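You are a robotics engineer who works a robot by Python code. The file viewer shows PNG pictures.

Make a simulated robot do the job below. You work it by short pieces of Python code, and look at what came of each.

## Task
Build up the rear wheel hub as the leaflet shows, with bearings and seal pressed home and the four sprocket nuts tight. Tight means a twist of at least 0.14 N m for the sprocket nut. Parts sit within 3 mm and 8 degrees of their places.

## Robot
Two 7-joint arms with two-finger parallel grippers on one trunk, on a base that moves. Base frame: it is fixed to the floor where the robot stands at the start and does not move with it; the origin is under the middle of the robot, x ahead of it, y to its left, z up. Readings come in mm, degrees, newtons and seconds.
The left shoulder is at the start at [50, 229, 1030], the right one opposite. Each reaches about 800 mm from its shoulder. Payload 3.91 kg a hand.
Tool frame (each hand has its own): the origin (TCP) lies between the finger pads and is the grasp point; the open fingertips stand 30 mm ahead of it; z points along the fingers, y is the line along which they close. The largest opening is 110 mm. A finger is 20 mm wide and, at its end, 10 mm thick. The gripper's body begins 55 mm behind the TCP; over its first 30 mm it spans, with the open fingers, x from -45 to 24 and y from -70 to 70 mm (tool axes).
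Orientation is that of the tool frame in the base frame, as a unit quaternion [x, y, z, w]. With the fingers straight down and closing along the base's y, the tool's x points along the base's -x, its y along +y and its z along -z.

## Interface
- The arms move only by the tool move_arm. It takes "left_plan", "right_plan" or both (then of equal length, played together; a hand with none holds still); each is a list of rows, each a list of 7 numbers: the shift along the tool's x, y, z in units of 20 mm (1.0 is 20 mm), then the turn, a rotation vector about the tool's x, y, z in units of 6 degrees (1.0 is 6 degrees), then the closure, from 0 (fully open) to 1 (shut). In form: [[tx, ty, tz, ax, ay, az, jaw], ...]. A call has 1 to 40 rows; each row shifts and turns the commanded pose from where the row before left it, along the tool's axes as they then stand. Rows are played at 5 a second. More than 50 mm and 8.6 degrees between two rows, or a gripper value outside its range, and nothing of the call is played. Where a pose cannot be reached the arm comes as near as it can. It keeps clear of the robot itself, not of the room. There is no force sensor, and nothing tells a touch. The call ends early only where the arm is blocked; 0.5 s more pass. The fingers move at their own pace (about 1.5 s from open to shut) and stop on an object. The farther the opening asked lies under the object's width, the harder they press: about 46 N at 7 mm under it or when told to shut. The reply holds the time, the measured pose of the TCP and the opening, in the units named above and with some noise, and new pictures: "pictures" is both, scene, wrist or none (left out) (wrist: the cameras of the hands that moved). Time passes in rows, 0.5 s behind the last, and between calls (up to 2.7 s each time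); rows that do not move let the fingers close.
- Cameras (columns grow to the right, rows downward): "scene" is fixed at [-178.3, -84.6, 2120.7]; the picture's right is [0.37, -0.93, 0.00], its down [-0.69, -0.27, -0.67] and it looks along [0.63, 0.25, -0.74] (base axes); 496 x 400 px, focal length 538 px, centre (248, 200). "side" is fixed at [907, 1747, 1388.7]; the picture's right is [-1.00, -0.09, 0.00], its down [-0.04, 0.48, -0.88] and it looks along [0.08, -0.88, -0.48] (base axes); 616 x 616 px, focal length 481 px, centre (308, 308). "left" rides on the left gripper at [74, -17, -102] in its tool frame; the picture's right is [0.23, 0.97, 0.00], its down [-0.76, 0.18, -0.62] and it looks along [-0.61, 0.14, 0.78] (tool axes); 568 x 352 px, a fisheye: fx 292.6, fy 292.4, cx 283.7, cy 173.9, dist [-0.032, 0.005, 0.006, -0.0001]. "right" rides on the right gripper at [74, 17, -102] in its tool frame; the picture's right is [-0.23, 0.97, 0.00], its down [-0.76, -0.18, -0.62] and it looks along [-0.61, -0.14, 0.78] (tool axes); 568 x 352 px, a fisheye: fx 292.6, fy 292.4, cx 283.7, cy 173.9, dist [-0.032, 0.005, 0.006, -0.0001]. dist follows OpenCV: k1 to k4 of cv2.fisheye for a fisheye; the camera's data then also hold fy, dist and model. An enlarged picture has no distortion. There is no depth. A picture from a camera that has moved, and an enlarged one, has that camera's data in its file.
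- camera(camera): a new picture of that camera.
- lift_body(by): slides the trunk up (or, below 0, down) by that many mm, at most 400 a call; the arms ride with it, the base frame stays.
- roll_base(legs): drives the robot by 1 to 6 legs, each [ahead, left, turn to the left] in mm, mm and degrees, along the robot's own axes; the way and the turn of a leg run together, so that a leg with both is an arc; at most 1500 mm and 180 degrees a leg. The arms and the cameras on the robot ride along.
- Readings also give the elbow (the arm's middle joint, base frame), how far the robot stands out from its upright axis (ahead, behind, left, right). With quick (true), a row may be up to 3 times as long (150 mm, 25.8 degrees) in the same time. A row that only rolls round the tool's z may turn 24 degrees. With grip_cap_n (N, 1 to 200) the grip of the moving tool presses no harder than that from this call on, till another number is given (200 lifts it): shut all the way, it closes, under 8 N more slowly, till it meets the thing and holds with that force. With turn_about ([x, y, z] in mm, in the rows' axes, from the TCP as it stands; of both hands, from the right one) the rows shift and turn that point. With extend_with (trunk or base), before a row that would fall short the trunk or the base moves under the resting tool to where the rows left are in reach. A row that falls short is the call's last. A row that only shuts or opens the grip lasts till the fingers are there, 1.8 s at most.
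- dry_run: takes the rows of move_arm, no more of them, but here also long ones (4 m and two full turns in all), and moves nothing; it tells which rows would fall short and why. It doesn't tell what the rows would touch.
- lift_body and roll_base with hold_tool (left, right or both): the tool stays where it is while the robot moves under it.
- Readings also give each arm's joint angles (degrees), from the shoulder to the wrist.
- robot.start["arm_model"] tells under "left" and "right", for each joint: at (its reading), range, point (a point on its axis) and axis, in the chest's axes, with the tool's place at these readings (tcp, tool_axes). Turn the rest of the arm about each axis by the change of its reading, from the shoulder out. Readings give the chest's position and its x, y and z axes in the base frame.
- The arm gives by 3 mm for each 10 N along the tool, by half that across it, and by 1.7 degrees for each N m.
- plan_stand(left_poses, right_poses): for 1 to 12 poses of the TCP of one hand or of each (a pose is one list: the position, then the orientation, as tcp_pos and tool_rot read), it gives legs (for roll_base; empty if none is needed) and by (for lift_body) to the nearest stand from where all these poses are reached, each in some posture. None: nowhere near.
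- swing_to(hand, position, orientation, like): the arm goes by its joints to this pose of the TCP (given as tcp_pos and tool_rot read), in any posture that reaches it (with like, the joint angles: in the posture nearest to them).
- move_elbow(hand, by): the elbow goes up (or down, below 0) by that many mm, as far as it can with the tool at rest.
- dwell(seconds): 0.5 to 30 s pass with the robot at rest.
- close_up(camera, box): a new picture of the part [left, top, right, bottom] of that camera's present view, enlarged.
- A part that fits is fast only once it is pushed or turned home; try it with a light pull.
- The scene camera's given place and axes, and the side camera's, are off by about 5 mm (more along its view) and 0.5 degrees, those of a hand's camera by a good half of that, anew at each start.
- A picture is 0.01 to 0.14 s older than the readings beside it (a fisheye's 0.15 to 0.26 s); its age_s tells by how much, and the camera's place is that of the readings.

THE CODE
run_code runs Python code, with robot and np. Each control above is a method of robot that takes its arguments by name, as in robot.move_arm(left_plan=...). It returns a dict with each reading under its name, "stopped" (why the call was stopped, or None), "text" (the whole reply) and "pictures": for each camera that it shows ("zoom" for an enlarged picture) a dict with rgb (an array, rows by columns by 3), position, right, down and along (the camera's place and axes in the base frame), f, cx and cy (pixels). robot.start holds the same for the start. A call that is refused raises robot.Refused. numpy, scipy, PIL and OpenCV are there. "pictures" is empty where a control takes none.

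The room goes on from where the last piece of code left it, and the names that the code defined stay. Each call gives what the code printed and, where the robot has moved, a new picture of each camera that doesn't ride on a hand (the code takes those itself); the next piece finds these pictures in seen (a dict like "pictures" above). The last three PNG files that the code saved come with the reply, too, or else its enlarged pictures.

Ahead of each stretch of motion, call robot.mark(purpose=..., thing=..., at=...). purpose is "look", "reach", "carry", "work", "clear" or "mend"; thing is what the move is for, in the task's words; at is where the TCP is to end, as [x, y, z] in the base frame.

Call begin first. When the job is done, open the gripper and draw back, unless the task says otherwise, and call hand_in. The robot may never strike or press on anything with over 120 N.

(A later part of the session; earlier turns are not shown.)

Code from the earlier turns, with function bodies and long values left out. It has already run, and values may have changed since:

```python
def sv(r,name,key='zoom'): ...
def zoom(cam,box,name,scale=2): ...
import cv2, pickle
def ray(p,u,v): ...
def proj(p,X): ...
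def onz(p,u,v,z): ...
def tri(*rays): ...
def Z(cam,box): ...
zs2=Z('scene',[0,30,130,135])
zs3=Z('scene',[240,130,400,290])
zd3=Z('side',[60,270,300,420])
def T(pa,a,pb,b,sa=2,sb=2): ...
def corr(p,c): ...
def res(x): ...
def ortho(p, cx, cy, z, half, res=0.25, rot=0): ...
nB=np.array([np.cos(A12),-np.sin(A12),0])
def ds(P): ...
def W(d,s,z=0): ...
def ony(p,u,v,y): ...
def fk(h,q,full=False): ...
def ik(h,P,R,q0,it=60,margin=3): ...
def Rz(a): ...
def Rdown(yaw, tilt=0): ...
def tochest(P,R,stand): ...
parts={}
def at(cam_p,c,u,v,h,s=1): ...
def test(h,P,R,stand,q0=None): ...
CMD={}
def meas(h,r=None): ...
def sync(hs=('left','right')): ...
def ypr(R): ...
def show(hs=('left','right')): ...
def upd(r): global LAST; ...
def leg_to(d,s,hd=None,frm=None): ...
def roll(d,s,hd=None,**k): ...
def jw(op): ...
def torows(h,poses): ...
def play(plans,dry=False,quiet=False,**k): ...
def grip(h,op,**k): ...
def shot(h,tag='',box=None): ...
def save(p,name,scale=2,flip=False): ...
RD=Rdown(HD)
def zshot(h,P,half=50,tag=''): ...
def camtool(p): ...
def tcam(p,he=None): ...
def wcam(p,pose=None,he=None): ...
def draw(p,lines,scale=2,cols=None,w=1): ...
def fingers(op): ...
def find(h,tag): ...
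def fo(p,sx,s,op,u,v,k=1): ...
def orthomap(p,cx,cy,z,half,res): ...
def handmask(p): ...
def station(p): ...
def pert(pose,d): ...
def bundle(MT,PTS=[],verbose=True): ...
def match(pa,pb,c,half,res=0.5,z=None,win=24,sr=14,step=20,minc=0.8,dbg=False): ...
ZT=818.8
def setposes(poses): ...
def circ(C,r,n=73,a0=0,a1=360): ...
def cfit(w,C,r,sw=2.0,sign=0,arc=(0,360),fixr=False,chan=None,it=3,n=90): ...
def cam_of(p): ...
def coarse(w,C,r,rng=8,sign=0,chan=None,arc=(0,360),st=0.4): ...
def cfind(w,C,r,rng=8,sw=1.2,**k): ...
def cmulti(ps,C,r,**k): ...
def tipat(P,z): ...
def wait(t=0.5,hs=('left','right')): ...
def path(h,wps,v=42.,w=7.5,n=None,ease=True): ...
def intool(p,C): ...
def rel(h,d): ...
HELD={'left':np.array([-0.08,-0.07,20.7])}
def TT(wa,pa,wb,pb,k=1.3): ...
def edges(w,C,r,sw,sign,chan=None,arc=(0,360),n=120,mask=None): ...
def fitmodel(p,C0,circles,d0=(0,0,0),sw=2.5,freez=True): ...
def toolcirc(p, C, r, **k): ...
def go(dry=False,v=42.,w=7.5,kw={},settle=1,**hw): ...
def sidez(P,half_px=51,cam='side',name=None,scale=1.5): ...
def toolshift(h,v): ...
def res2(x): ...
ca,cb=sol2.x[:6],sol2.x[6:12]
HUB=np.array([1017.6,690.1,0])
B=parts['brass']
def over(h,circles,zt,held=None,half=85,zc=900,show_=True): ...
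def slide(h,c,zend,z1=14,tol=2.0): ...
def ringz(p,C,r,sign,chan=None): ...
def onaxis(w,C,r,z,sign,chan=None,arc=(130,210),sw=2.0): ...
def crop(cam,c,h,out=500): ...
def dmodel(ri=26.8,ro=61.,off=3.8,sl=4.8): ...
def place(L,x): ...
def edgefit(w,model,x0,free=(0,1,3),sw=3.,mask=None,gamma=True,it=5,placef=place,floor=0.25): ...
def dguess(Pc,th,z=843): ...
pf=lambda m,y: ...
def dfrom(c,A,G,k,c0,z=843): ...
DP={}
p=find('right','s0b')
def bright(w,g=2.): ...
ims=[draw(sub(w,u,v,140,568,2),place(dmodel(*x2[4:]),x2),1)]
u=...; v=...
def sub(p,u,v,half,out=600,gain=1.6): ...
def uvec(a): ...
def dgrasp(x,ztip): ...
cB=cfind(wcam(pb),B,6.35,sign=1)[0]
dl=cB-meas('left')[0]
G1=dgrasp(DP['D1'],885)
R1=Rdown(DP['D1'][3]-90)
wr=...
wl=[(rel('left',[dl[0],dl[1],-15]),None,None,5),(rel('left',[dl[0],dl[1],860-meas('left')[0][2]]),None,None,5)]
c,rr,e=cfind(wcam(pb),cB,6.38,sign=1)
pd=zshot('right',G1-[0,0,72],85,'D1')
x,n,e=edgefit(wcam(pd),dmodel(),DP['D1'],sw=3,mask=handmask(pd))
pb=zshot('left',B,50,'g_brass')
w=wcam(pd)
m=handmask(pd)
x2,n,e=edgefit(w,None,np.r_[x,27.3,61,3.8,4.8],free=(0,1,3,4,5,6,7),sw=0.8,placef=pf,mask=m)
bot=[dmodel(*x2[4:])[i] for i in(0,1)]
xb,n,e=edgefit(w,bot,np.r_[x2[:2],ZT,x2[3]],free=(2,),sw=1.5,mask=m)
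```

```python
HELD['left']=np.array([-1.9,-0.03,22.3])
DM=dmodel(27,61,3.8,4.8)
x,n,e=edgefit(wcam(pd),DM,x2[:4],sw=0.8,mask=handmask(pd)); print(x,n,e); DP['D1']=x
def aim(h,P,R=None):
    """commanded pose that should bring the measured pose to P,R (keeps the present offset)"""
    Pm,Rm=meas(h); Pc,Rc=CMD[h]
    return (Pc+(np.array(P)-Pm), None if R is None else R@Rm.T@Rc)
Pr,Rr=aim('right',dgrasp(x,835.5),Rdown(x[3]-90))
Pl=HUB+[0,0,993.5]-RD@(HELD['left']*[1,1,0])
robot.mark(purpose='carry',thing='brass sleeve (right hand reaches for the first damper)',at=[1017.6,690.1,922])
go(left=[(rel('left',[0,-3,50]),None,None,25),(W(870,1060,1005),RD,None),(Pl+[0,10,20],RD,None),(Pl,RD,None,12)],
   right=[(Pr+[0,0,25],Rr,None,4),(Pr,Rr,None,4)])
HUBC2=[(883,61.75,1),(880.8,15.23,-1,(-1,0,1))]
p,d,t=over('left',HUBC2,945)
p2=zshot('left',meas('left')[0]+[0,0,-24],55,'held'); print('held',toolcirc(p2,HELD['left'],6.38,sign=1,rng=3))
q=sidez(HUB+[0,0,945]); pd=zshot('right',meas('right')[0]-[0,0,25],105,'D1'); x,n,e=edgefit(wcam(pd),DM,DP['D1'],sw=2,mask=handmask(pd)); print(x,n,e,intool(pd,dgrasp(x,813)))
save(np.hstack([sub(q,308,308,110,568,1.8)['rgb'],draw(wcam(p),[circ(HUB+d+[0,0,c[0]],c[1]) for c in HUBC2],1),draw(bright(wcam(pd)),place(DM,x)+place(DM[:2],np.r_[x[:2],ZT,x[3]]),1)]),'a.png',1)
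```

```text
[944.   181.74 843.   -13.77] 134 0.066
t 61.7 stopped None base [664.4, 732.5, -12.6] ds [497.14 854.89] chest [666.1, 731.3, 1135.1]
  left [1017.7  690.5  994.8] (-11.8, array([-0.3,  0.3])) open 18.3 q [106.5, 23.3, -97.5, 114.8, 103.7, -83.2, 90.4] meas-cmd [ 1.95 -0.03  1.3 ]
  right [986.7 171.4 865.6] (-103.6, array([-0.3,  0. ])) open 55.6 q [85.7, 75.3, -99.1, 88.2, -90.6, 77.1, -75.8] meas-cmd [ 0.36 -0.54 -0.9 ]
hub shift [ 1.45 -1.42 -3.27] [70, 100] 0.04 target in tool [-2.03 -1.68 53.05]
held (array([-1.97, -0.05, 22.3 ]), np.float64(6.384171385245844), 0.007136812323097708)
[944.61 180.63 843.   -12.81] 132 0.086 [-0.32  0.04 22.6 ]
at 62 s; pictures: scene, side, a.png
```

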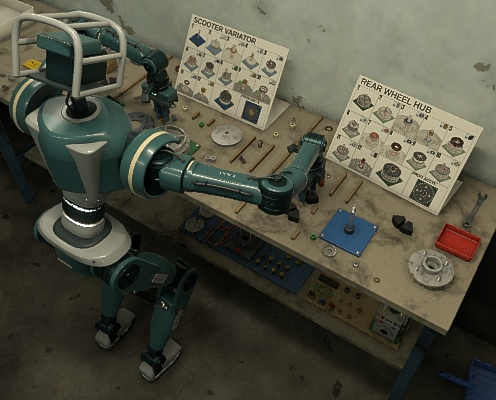

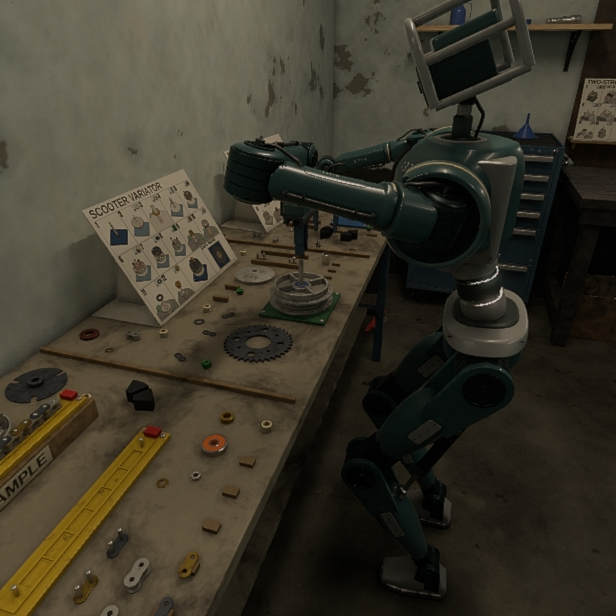

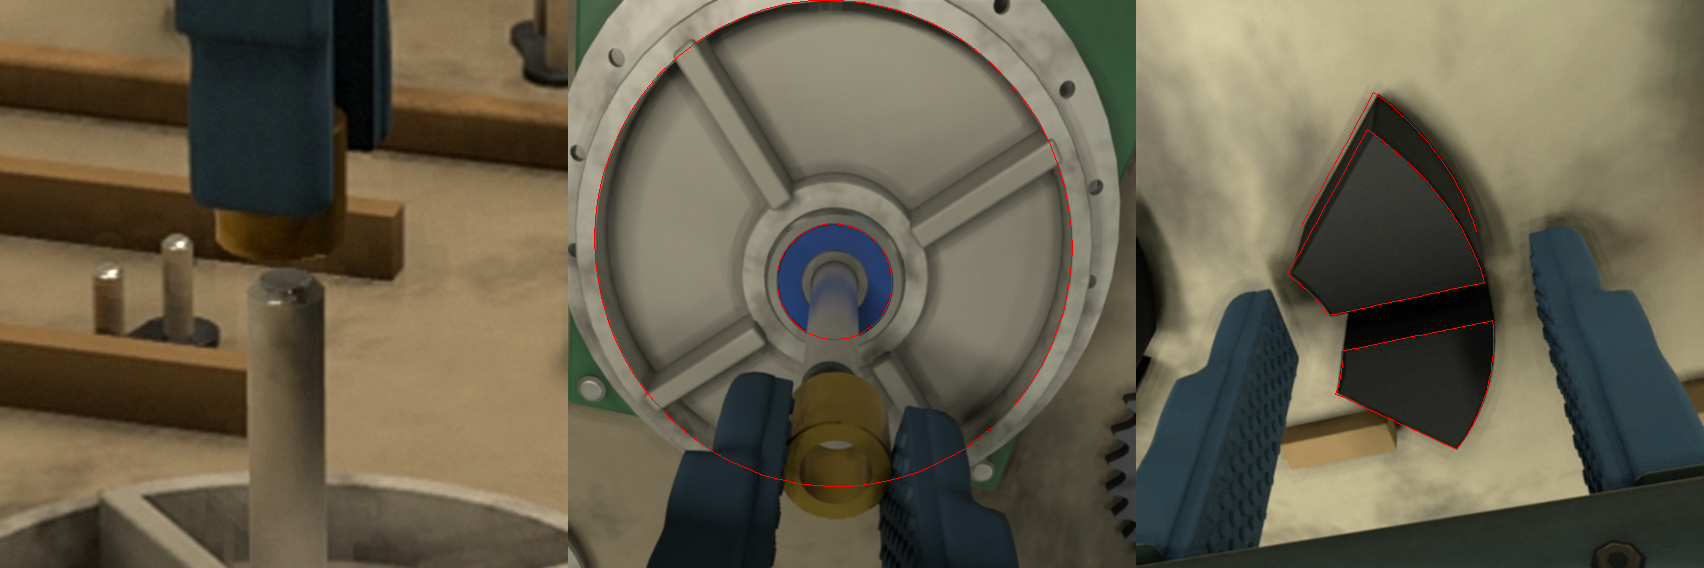

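```python
grip('right',0)
p,d,t=over('left',HUBC2,945)
def dheld(h,x0,tag='Dheld',sw=2.):
    """the held damper's pose in the tool frame"""
    P,R=meas(h); p=zshot(h,P-[0,0,25],105,tag); w=wcam(p); xw=np.r_[P+R@x0[:3],ypr(R)[0]+x0[3]]
    x,n,e=edgefit(w,DM,xw,sw=sw,mask=handmask(p)); out=np.r_[R.T@(x[:3]-P),(x[3]-ypr(R)[0]+180)%360-180]; print('held damper',out,n,e); return out,p,x
def dtool(h,x): P,R=meas(h); return np.r_[R.T@(x[:3]-P),x[3]-ypr(R)[0]]
DH={}
DH['right'],pd,x=dheld('right',dtool('right',x))
save(np.hstack([draw(wcam(p),[circ(HUB+d+[0,0,c[0]],c[1]) for c in HUBC2],1.3),draw(bright(wcam(pd)),place(DM,x),1.3)]),'a.png',1)
```

```text
t 62.4 stopped None base [664.4, 732.5, -12.6] ds [497.14 854.89] chest [666.0, 731.4, 1135.1]
  right [986.7 171.5 865.6] (-103.6, array([-0.3,  0. ])) open 34.8 q [85.7, 75.3, -99.1, 88.2, -90.6, 77.1, -75.8] meas-cmd [ 0.36 -0.44 -0.9 ]
hub shift [ 0.96 -0.38  1.63] [70, 100] 0.039 target in tool [-1.53 -0.81 48.26]
held damper [ -0.91 -43.26  22.84  89.67] 78 0.062
at 62 s; pictures: scene, side, a.png
```

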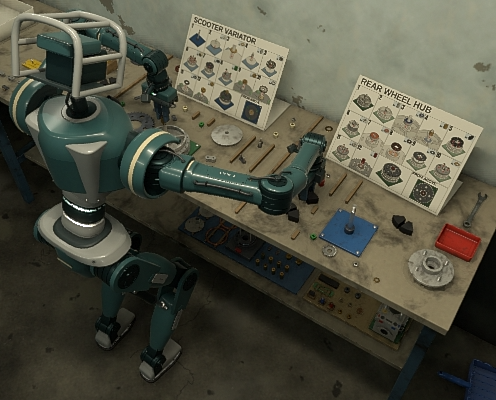

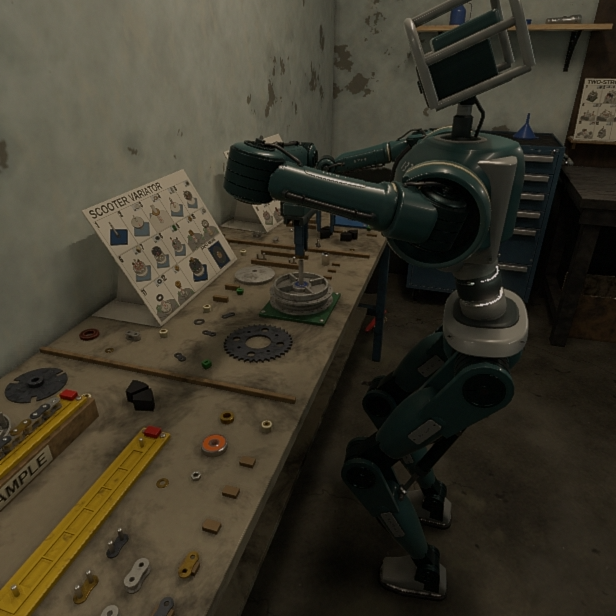

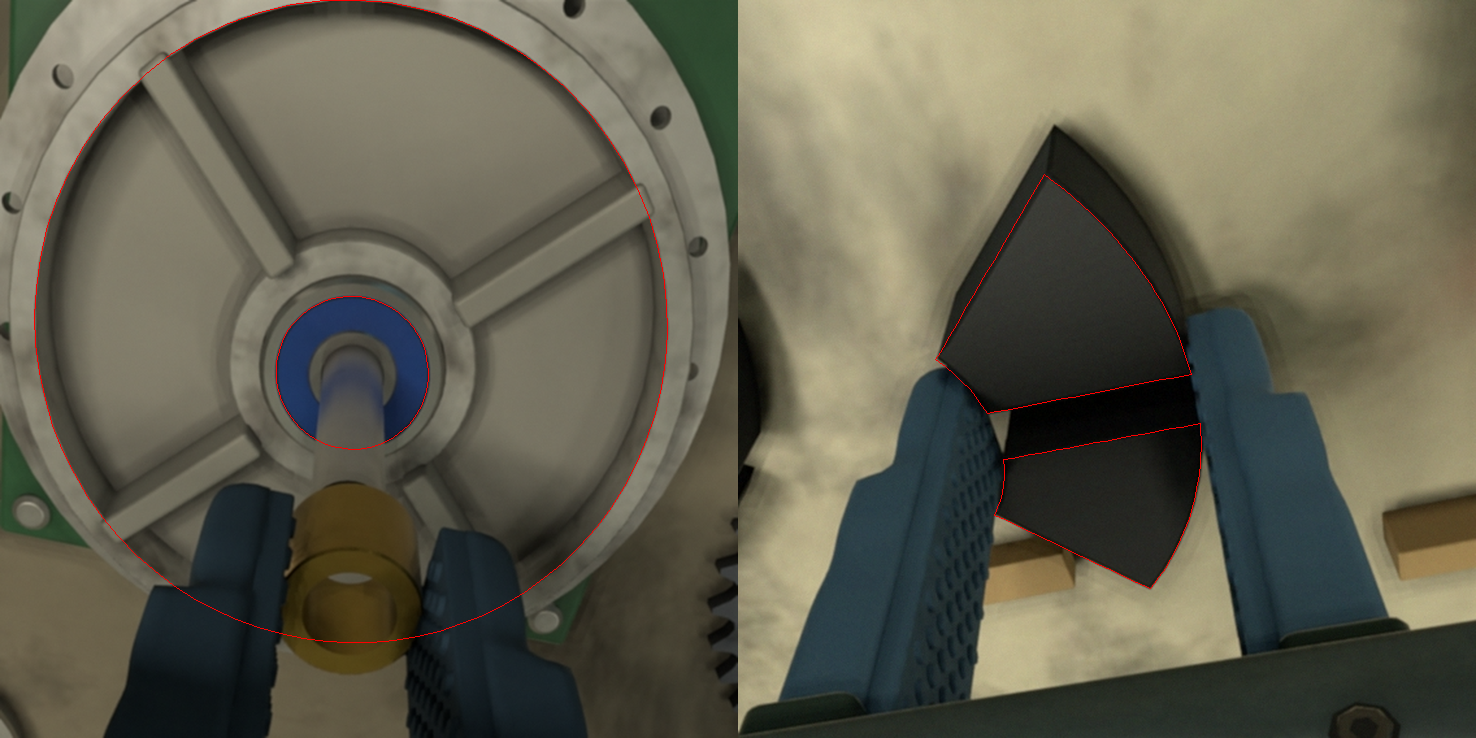

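```python
def go(dry=False,v=42.,w=7.5,kw={},settle=2,**hw):
    pl={h:path(h,x,v,w) for h,x in hw.items()}
    n=max(len(x) for x in pl.values()); pl={h:path(h,x,v,w,n=n) for h,x in hw.items()}
    pl={h:x+[x[-1]]*settle for h,x in pl.items()}
    return play(pl,dry,**kw)
robot.mark(purpose='carry',thing='brass sleeve',at=[1016,690,924])
ok=slide('left',toolshift('left',t-HELD['left']),923.8,z1=16)
if ok:
    robot.mark(purpose='clear',thing='brass sleeve',at=[1016,690,990])
    grip('left',56)
p=zshot('left',HUB+[0,0,890],70,'brass_in'); w=wcam(p)
print('blue',onaxis(w,HUB,15.23,881,-1,(-1,0,1)),'sleeve top',onaxis(w,HUB,6.38,901,1,arc=(130,210)))
q=sidez(HUB+[0,0,900]); save(np.hstack([sub(q,308,308,150,738,1.8)['rgb'],draw(p,[],1.3)]),'a.png',1)
```

```text
t 63.8 stopped None base [664.4, 732.5, -12.6] ds [497.14 854.89] chest [666.0, 731.4, 1135.1]
  left [1015.7  690.5  977.3] (-11.8, array([-0.3,  0.3])) open 18.3 q [104.9, 23.1, -98.8, 115.3, 101.4, -81.8, 91.0] meas-cmd [ 0.47  0.66 -0.2 ]
t 65.5 stopped None base [664.4, 732.5, -12.6] ds [497.14 854.89] chest [665.8, 731.4, 1135.2]
  left [1016.4  690.2  922.7] (-11.8, array([-0.2,  0.3])) open 18.3 q [99.2, 22.2, -103.5, 115.5, 93.7, -77.6, 92.5] meas-cmd [1.17 0.36 0.3 ]
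t 66.5 stopped None base [664.4, 732.5, -12.6] ds [497.14 854.89] chest [666.0, 731.4, 1135.1]
  left [1015.4  689.7  921.8] (-11.8, array([-0.2,  0.3])) open 56.3 q [99.1, 22.2, -103.6, 115.5, 93.5, -77.5, 92.6] meas-cmd [ 0.17 -0.14 -0.6 ]
blue (np.float64(880.52), 0.303) sleeve top (np.float64(900.34), 0.276)
at 67 s; pictures: scene, side, a.png
```

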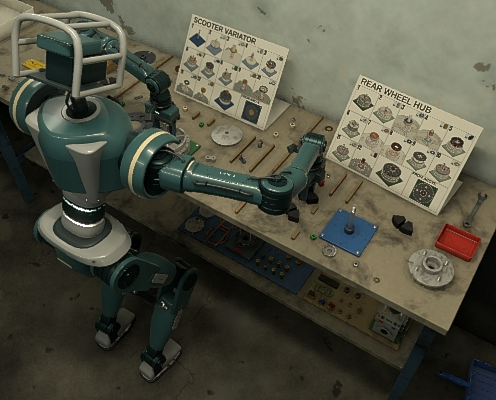

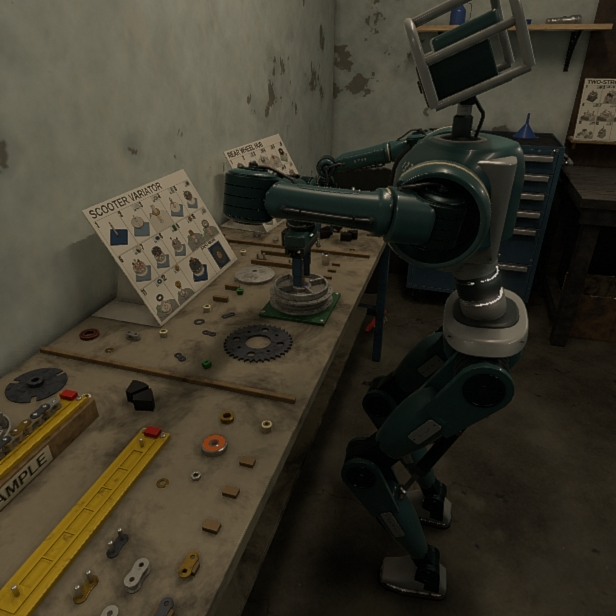

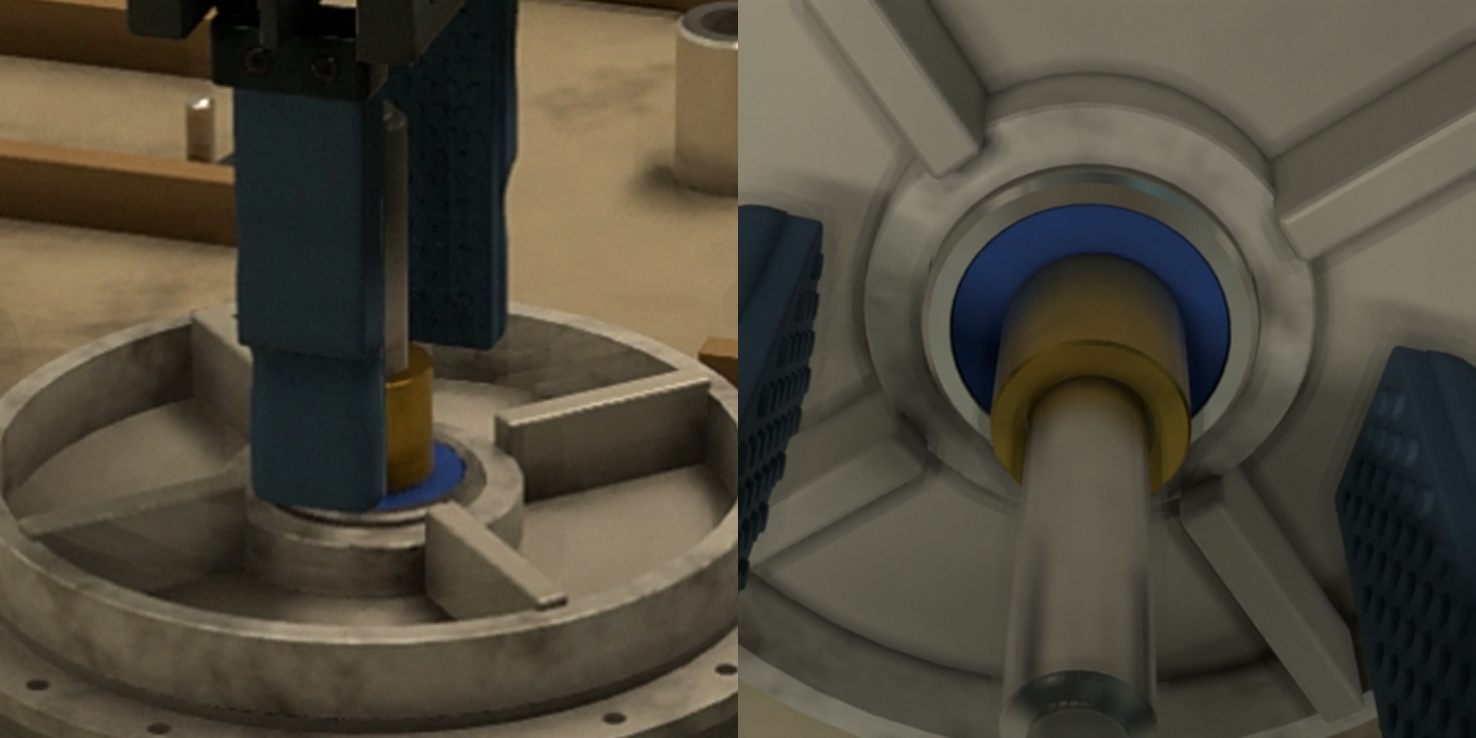

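```python
def ribmodel(hw=3.,r0=26.,r1=60.,dz=0.):
    out=[]
    for k in range(4):
        for s in(1,-1): out.append(np.linspace([r0,s*hw,dz],[r1,s*hw,dz],20)@Rz(90*k).T)
    return out
def hubmodel(hw=3.,dz=0.,rr=61.75): return ribmodel(hw,dz=dz)+[circ([0,0,0],rr,24,90*k+6,90*k+84) for k in range(4)]
for q in [find('left','s6h'),find('left','s7h'),find('right','hub'),find('left','hub'),find('right','s5h'),find('left','s5h')]:
    x,n,e=edgefit(wcam(q),None,[HUB[0],HUB[1],883,33,3,0.5],free=(0,1,2,3,4,5),sw=1.5,mask=handmask(q),placef=lambda m,y:place(hubmodel(y[4],y[5]),y)); print(x,n,e)
q=find('left','s6h'); x,n,e=edgefit(wcam(q),hubmodel(),[HUB[0],HUB[1],883,33],free=(0,1,2,3),sw=1.5,mask=handmask(q))
save(draw(wcam(q),place(hubmodel(),x),2.2),'a.png',1)
print('sample corner',at(zs2,ca,820,340,0,2),'red block top',tri(ray(corr(zs2,ca),812/2,211/2),ray(corr(zd3,cb),45/2,866/2)),'roller',at(zs2,ca,910,297,12,2))
```

```text
[1017.88  689.19  883.59   33.18    2.74    1.23] 167 0.047
[1018.38  689.58  884.18   32.97    2.65    0.94] 138 0.047
[1017.83  690.23  882.77   33.05    2.7     1.18] 150 0.057
[1018.63  689.75  884.6    32.98    2.65    1.13] 128 0.05
[1016.21  690.48  882.56   33.07    2.78    1.2 ] 232 0.11
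[1017.6   689.66  882.75   32.81    2.63    1.16] 232 0.074
sample corner [1333.88 1133.4   818.8 ] red block top (array([1364.8 , 1144.43,  877.34]), [0.02, 0.02]) roller [1372.   1098.23  830.8 ]
at 67 s; pictures: a.png
```

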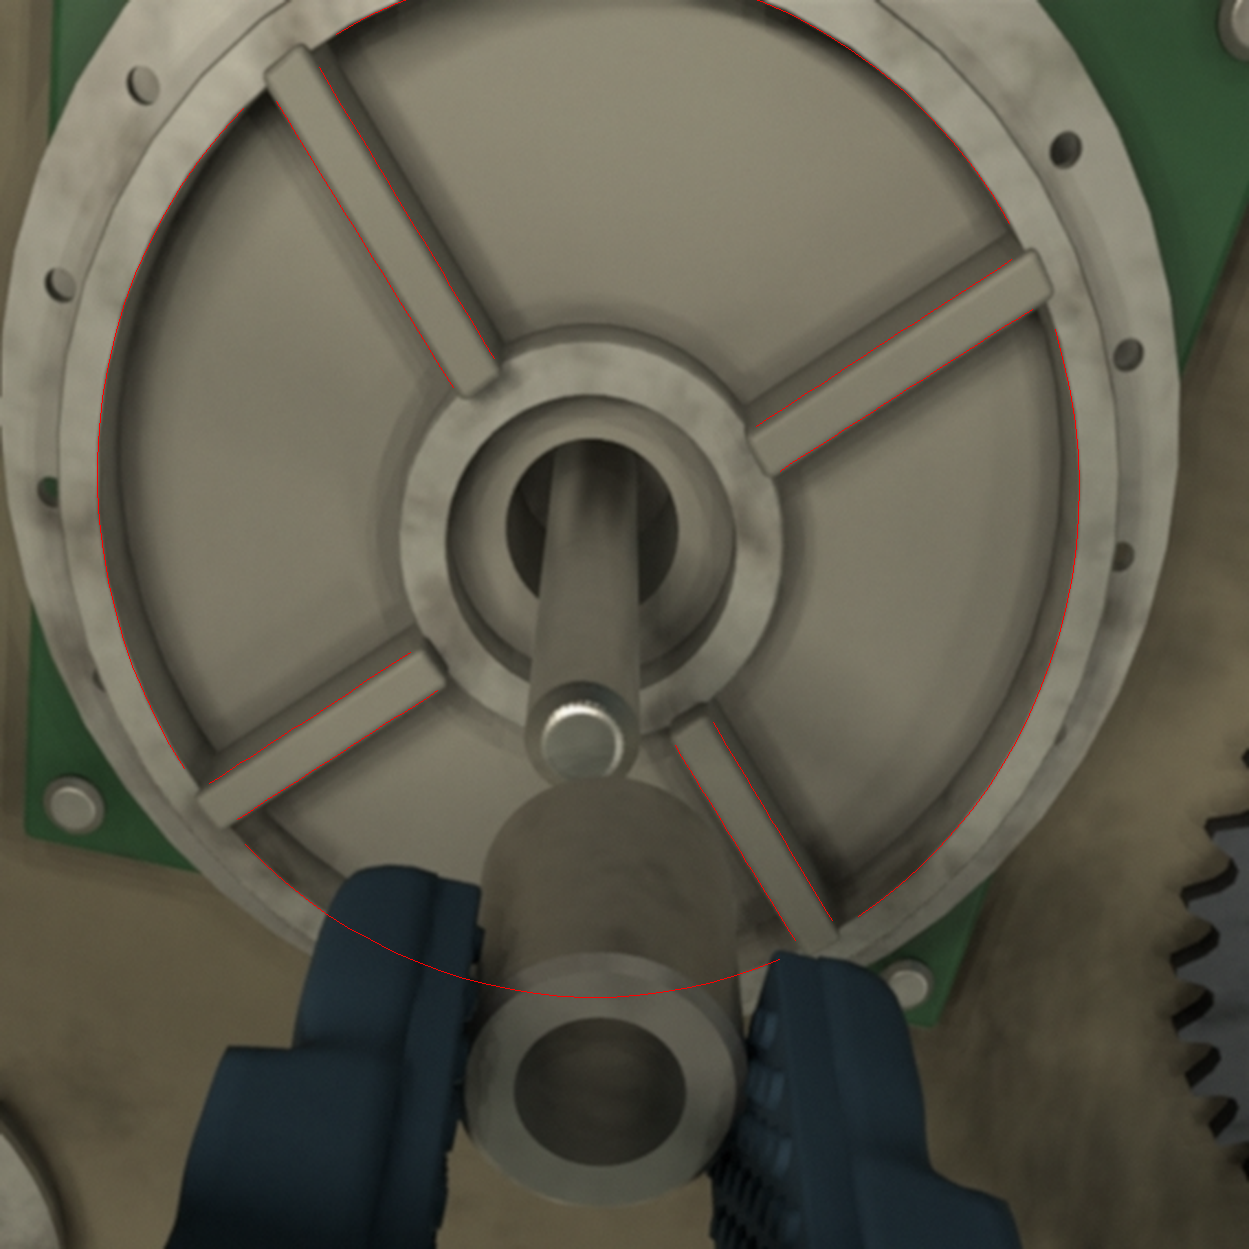

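```python
HM=hubmodel(2.7,1.1); RIB=33.0
def pocket_pose(h,th,zbot,C=None,rib=None):
    """TCP pose that puts the held damper's centre on the axle, pointing along th, bottom at zbot"""
    C=HUB if C is None else C; dh=DH[h]; R=Rdown(th-dh[3]); return np.array([C[0],C[1],zbot+24.])-R@dh[:3],R
Pr,Rr=pocket_pose('right',RIB-45,888.5)
G4=dgrasp(DP['D4'],890); R4=Rdown(DP['D4'][3]+90)
wl=[(rel('left',[0,0,70]),None,None,25),(W(900,1040,1000),Rdown(-22),None),(G4+[-10,-40,60],R4,None),(G4,R4,None,25)]
wr=[(rel('right',[0,0,45]),None,None,15),(W(925,520,985),Rr,None),(Pr+22*nB+[0,-40,35],Rr,None),(Pr+4*nB+[0,0,10],Rr,None,15),(Pr,Rr,None,6)]
go(dry=True,left=wl,right=wr)
robot.mark(purpose='carry',thing='first rubber damper (left hand goes to the second)',at=list(map(float,Pr-[0,0,19])))
go(left=wl,right=wr)
def hubfit(h,half=120,tag='hubD',extra=None,off=(0,0,0)):
    p=zshot(h,HUB+[0,0,883]+off,half,tag); w=wcam(p); m=handmask(p)
    if extra is not None:
        for L in extra: cv2.fillConvexPoly(m,cv2.convexHull(proj(w,L).astype(np.int32)),1)
    x,n,e=edgefit(w,HM,[HUB[0],HUB[1],883,RIB],free=(0,1,2,3),sw=2.5,mask=cv2.dilate(m,np.ones((5,5),np.uint8))); print('hub',x,n,e); return x,p
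def dsolid(x): return np.vstack(place(DM,x)+place(DM,x-np.array([0,0,24,0])))
PLACED=[]
def check_pocket(h,th):
    DH[h],pd,xd=dheld(h,DH[h],sw=1.2)
    xh,p=hubfit(h,extra=[dsolid(xd)]+[dsolid(q) for q in PLACED],off=20*uvec(th))
    err=np.r_[xh[:2]-xd[:2],xd[2]-24-(xh[2]+1),((xh[3]-45-xd[3])+45)%90-45]; print('to move',err[:2],'gap',round(err[2],2),'to turn',round(err[3],2))
    save(np.hstack([draw(wcam(p),place(HM,xh),1.3),draw(bright(wcam(pd)),place(DM,xd),1.3)]),'a.png',1); return err,xd,xh
err,xd,xh=check_pocket('right',RIB-45)
```

```text
every row is in reach
t 72.4 stopped None base [664.4, 732.5, -12.6] ds [497.14 854.89] chest [665.9, 731.8, 1134.4]
  left [1270.8 1086.6  919.4] (-44.3, array([-0.2, -0.2])) open 56.3 q [93.9, 61.3, -101.1, 68.2, 94.8, -83.6, -25.4] meas-cmd [-0.36  1.57 -0.6 ]
  right [1061.1  682.4  934.8] (-101.9, array([-0.2,  0.3])) open 34.8 q [93.0, 9.6, -94.8, 96.3, -87.3, 85.3, -4.2] meas-cmd [ 0.95  0.16 -0.54]
held damper [ -0.94 -43.33  22.84  89.83] 79 0.045
hub [1018.63  690.2   882.7    33.03] 117 0.073
to move [ 0.22 -0.29] gap 4.46 to turn 0.1
at 72 s; pictures: scene, side, a.png
```

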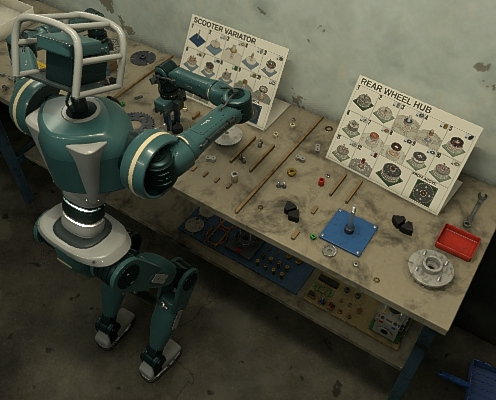

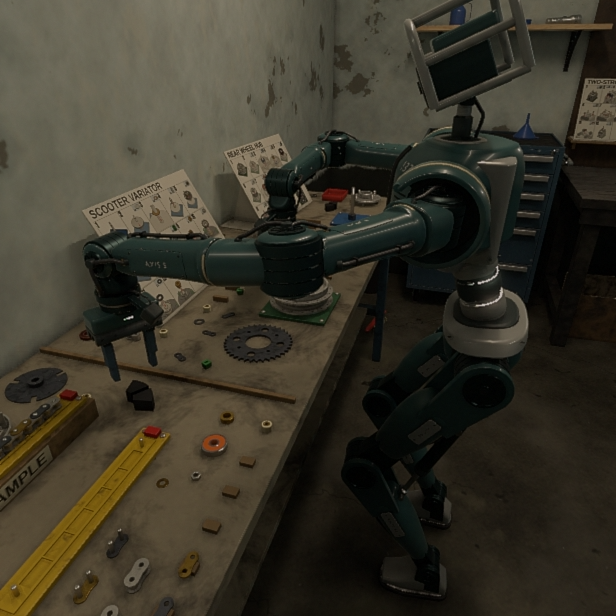

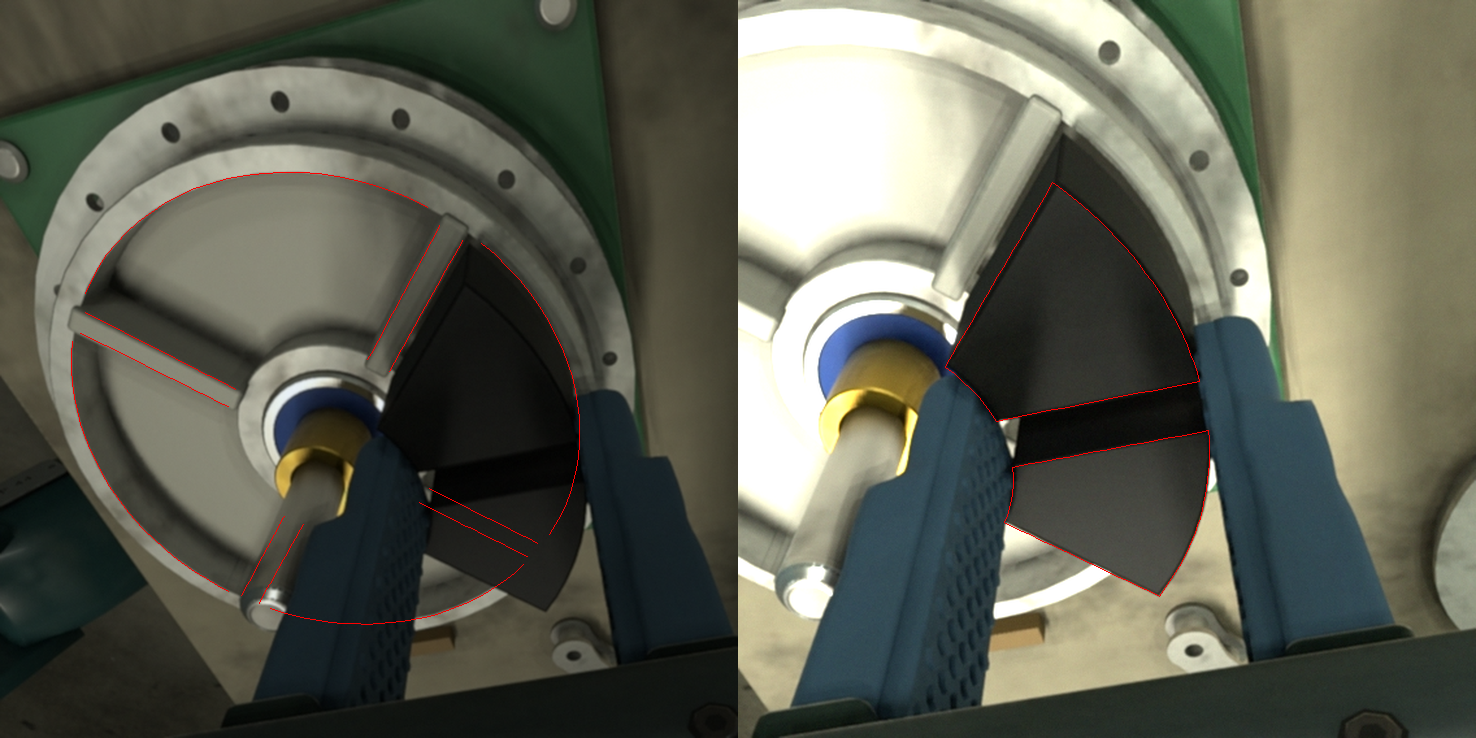

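```python
def dlook(h,k,half=85):
    p=zshot(h,dgrasp(DP[k],813),half,k); x,n,e=edgefit(wcam(p),DM,DP[k],sw=3,mask=handmask(p)); print(k,x,n,e); DP[k]=x
    save(draw(bright(wcam(p)),place(DM,x),1),'b.png',1); return x
x=dlook('left','D4'); Pl,Rl=aim('left',dgrasp(x,835.5),Rdown(x[3]+90))
def lower_in(h,err,other={}):
    P=rel(h,[err[0],err[1],0]); R=Rz(err[3])@CMD[h][1]; e0=meas(h)[0][2]-CMD[h][0][2]
    go(settle=0,**{h:[(P+[0,0,-2],R,None,1.5),(P+[0,0,-err[2]-4.5],R,None,2.5)]},**other)
    e=meas(h)[0][2]-CMD[h][0][2]-e0
    if e>2.2: print('held up by',e); return False
    go(**{h:[(P+[0,0,-err[2]-15.8],R,None,4)]}); return True
robot.mark(purpose='carry',thing='first rubber damper',at=list(map(float,meas('right')[0]-[0,0,19.5])))
ok=lower_in('right',err,dict(left=[(Pl+[0,0,25],Rl,None,15),(Pl,Rl,None,10)]))
err2,xd,xh=check_pocket('right',RIB-45)
```

```text
D4 [1300.92 1113.97  843.   -134.59] 126 0.053
t 74.0 stopped None base [664.4, 732.5, -12.6] ds [497.14 854.89] chest [665.3, 732.2, 1134.7]
  right [1061.1  680.7  926.5] (-101.9, array([-0.2,  0.3])) open 34.8 q [91.9, 9.6, -95.5, 96.1, -88.4, 84.5, -4.4] meas-cmd [ 0.73 -1.25  0.11]
  left [1271.1 1084.2  865.6] (-44.7, array([0.1, 0.1])) open 56.3 q [88.4, 60.0, -103.3, 67.2, 94.9, -75.9, -25.5] meas-cmd [ 0.01  2.42 -0.5 ]
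t 75.3 stopped None base [664.4, 732.5, -12.6] ds [497.14 854.89] chest [665.2, 732.3, 1134.7]
  right [1062.   681.2  915.1] (-101.9, array([-0.2,  0.1])) open 34.8 q [90.9, 9.5, -96.3, 95.9, -89.4, 83.7, -4.3] meas-cmd [ 1.63 -0.75  0.01]
held damper [ -0.39 -42.92  22.84  89.03] 80 0.06
hub [1018.92  689.96  883.55   33.25] 116 0.059
to move [-0.91  0.28] gap -16.1 to turn 1.12
at 75 s; pictures: scene, side, b.png, a.png
```

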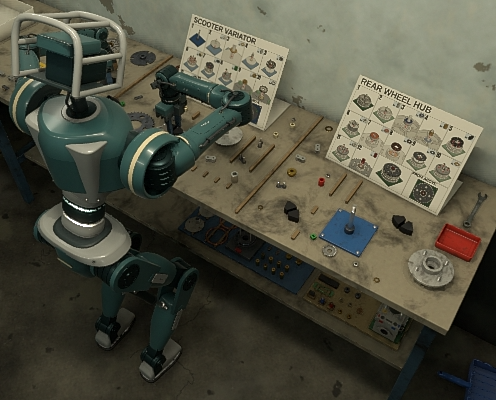

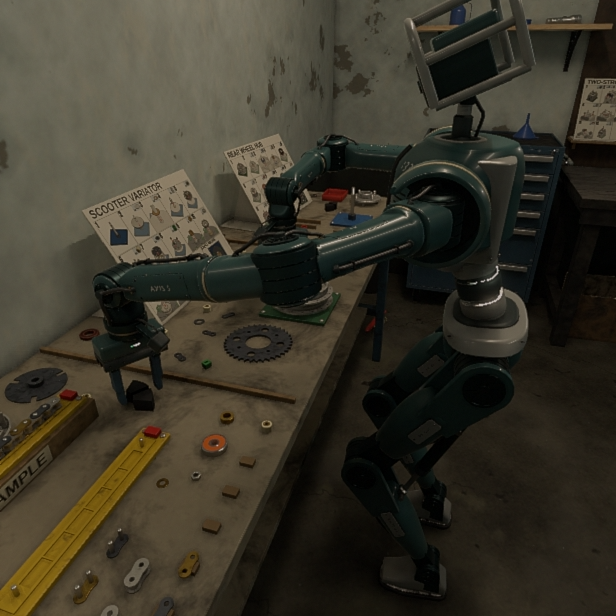

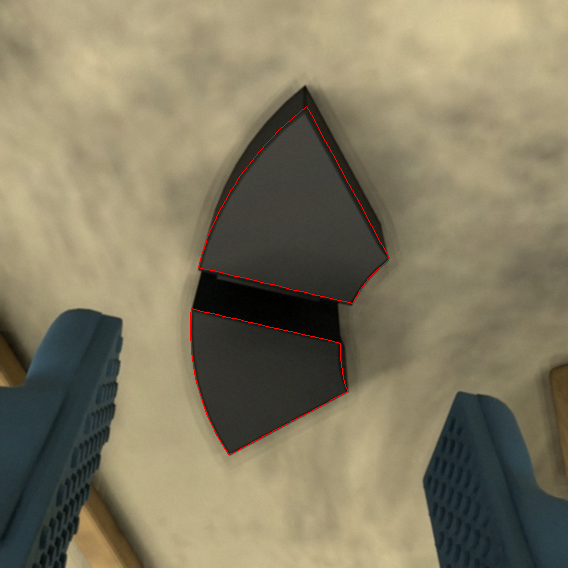

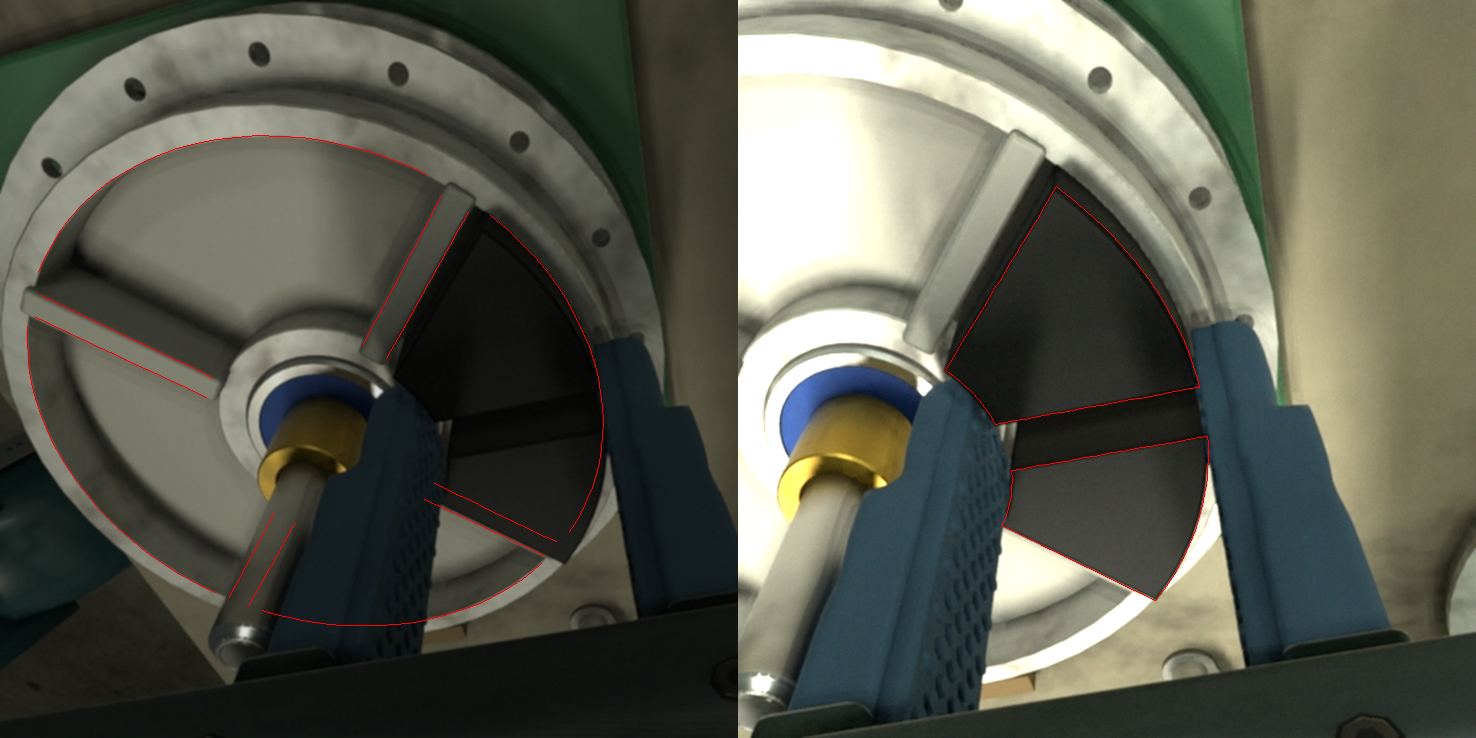

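```python
q=find('right','s12c'); w=wcam(q); print('boss top',onaxis(w,HUB,24,880.5,-1,arc=(150,190),sw=1.0),'mouth',onaxis(w,HUB,18.75,881.2,1,arc=(150,190),sw=0.8),'base',onaxis(w,HUB,24,871,1,arc=(150,190),sw=1.5))
q=find('left','s5b'); w=wcam(q); xh_,n,e=edgefit(w,HM,[HUB[0],HUB[1],883,RIB],free=(0,1,2,3),sw=2.5); print(xh_)
L=[circ([xh_[0],xh_[1],xh_[2]-dz],61.75,40,220,300) for dz in(12,14,16)]+[circ([xh_[0],xh_[1],xh_[2]-dz],24,40,40,120) for dz in(12,14,16)]
p=find('right','hubD'); w2=wcam(p); L2=[circ([xh[0],xh[1],xh[2]-dz],61.75,40,130,290) for dz in(12,14,16)]
save(np.hstack([draw(w,L,1.5,cols=[(255,0,0),(0,255,0),(0,0,255)]*2),draw(w2,L2,1.5,cols=[(255,0,0),(0,255,0),(0,0,255)])]),'a.png',1)
```

```text
boss top (np.float64(880.36), 0.019) mouth (np.float64(881.43), 0.029) base (np.float64(869.22), 0.027)
[1017.64  689.84  883.09   32.78]
at 75 s; pictures: a.png
```

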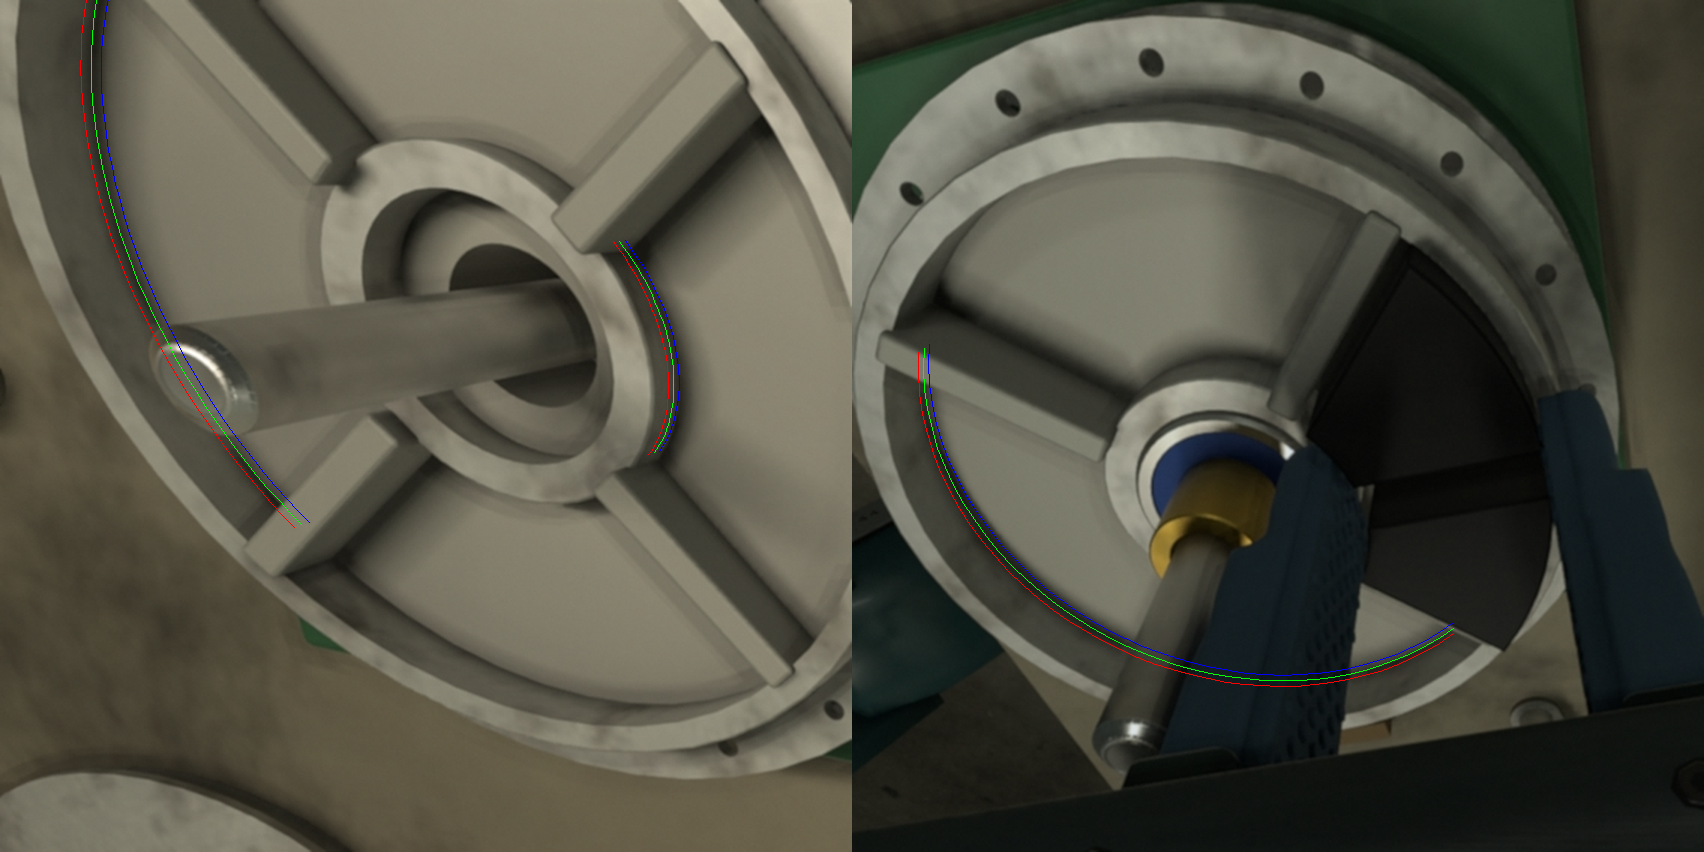

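```python
robot.mark(purpose='clear',thing='first rubber damper (left hand grips the second)',at=list(map(float,meas('right')[0]+[0,0,70])))
play({'right':[(*CMD['right'],jw(41))],'left':[(*CMD['left'],1.0)]})
PLACED.append(np.array([HUB[0],HUB[1],891.2,RIB-45]))
DH['left'],pd,x=dheld('left',dtool('left',DP['D4']))
p=zshot('right',meas('right')[0]-[0,0,25],105,'D1in')
save(np.hstack([bright(p,1.5)['rgb'],draw(bright(wcam(pd)),place(DM,x),1)]),'a.png',1.3)
```

```text
t 76.1 stopped None base [664.4, 732.5, -12.6] ds [497.14 854.89] chest [665.2, 732.3, 1134.7]
  right [1061.7  681.1  915.1] (-101.8, array([0.3, 0.1])) open 40.6 q [91.0, 9.7, -96.4, 96.5, -89.9, 83.4, -4.0] meas-cmd [ 1.33 -0.85  0.01]
  left [1271.  1084.1  865.7] (-44.7, array([ 0.2, -0.1])) open 35.0 q [88.4, 60.0, -103.3, 67.2, 94.9, -76.0, -25.5] meas-cmd [-0.09  2.32 -0.4 ]
held damper [ -0.06  42.48  22.76 -89.18] 82 0.076
at 76 s; pictures: scene, side, a.png
```

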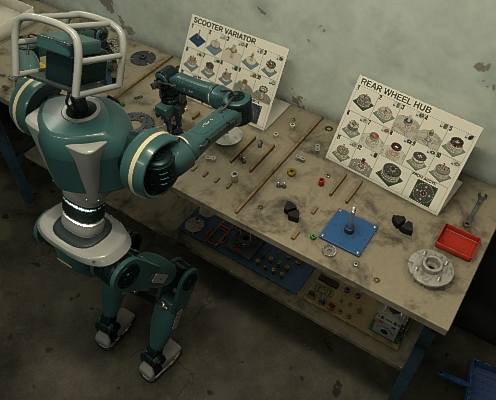

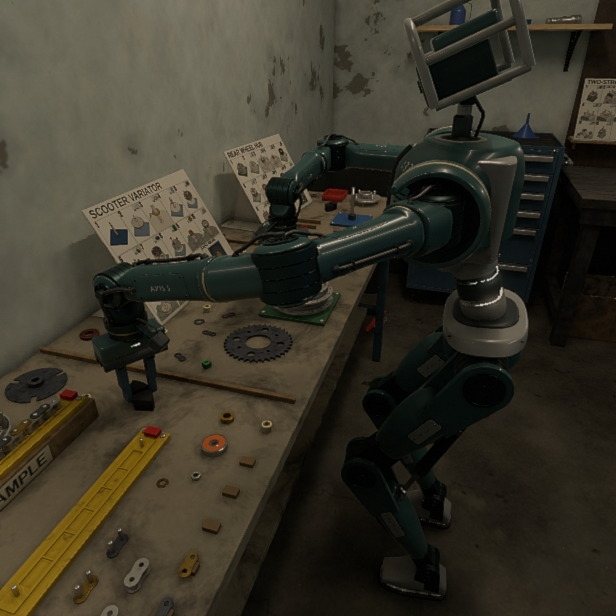

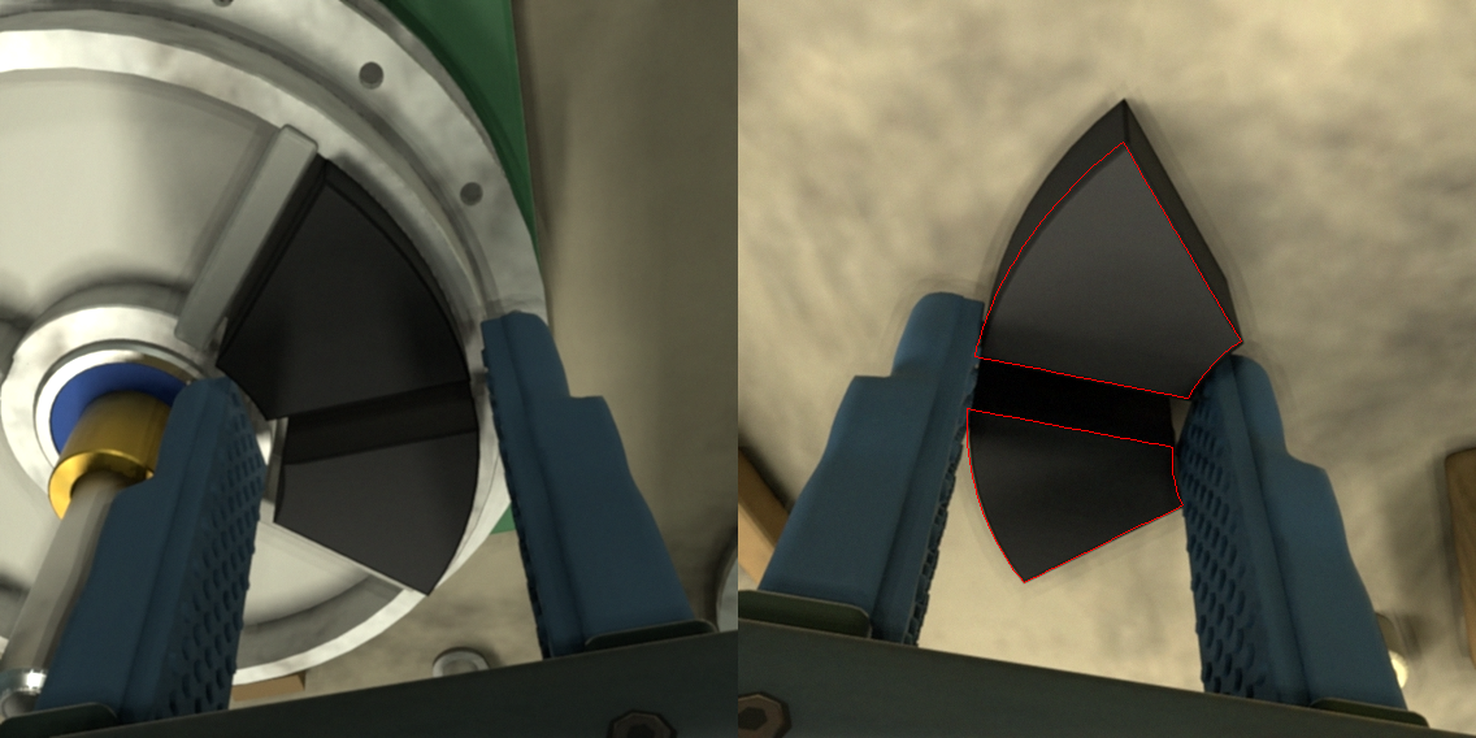

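```python
Pl,Rl=pocket_pose('left',RIB+135,888.5); print(ypr(Rl))
G2=dgrasp(DP['D2'],885); R2=Rdown(DP['D2'][3]-90)
wr=[(rel('right',[0,0,14]),None,None,8),(rel('right',12*nB+[0,0,45]),None,None,20),(W(890,760,985),Rdown(-110),56),(G2+[10,50,50],R2,None),(G2,R2,None,25)]
wl=[(rel('left',[0,0,45]),None,None,15),(W(900,1170,985),Rdown(-70),None),(Pl-22*nB+[0,40,35],Rl,None),(Pl-4*nB+[0,0,10],Rl,None,15),(Pl,Rl,None,6)]
go(dry=True,left=wl,right=wr)
robot.mark(purpose='carry',thing='second rubber damper (right hand goes to the third)',at=list(map(float,Pl-[0,0,20])))
go(left=wl,right=wr)
err,xd,xh=check_pocket('left',RIB+135)
x=dlook('right','D2')
```

```text
(-102.8, array([0., 0.]))
every row is in reach
t 82.0 stopped None base [664.4, 732.5, -12.6] ds [497.14 854.89] chest [665.7, 732.9, 1131.1]
  left [976.8 700.3 934.9] (-102.5, array([-0. , -0.2])) open 34.9 q [98.9, 23.0, -99.3, 123.6, 93.5, -80.6, 9.7] meas-cmd [ 0.61  0.71 -0.36]
  right [905.5 193.4 913.8] (-136.9, array([0.1, 0.1])) open 55.6 q [90.3, 92.4, -95.3, 108.6, -91.4, 85.2, -39.3] meas-cmd [ 1.87 -1.1  -1.2 ]
held damper [ -0.45  42.77  22.77 -89.79] 86 0.033
hub [1017.63  690.17  883.     31.55] 67 0.062
to move [-0.82 -0.37] gap 4.15 to turn -1.16
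D2 [875.68 225.3  843.   -47.33] 135 0.048
at 82 s; pictures: scene, side, a.png, b.png
```

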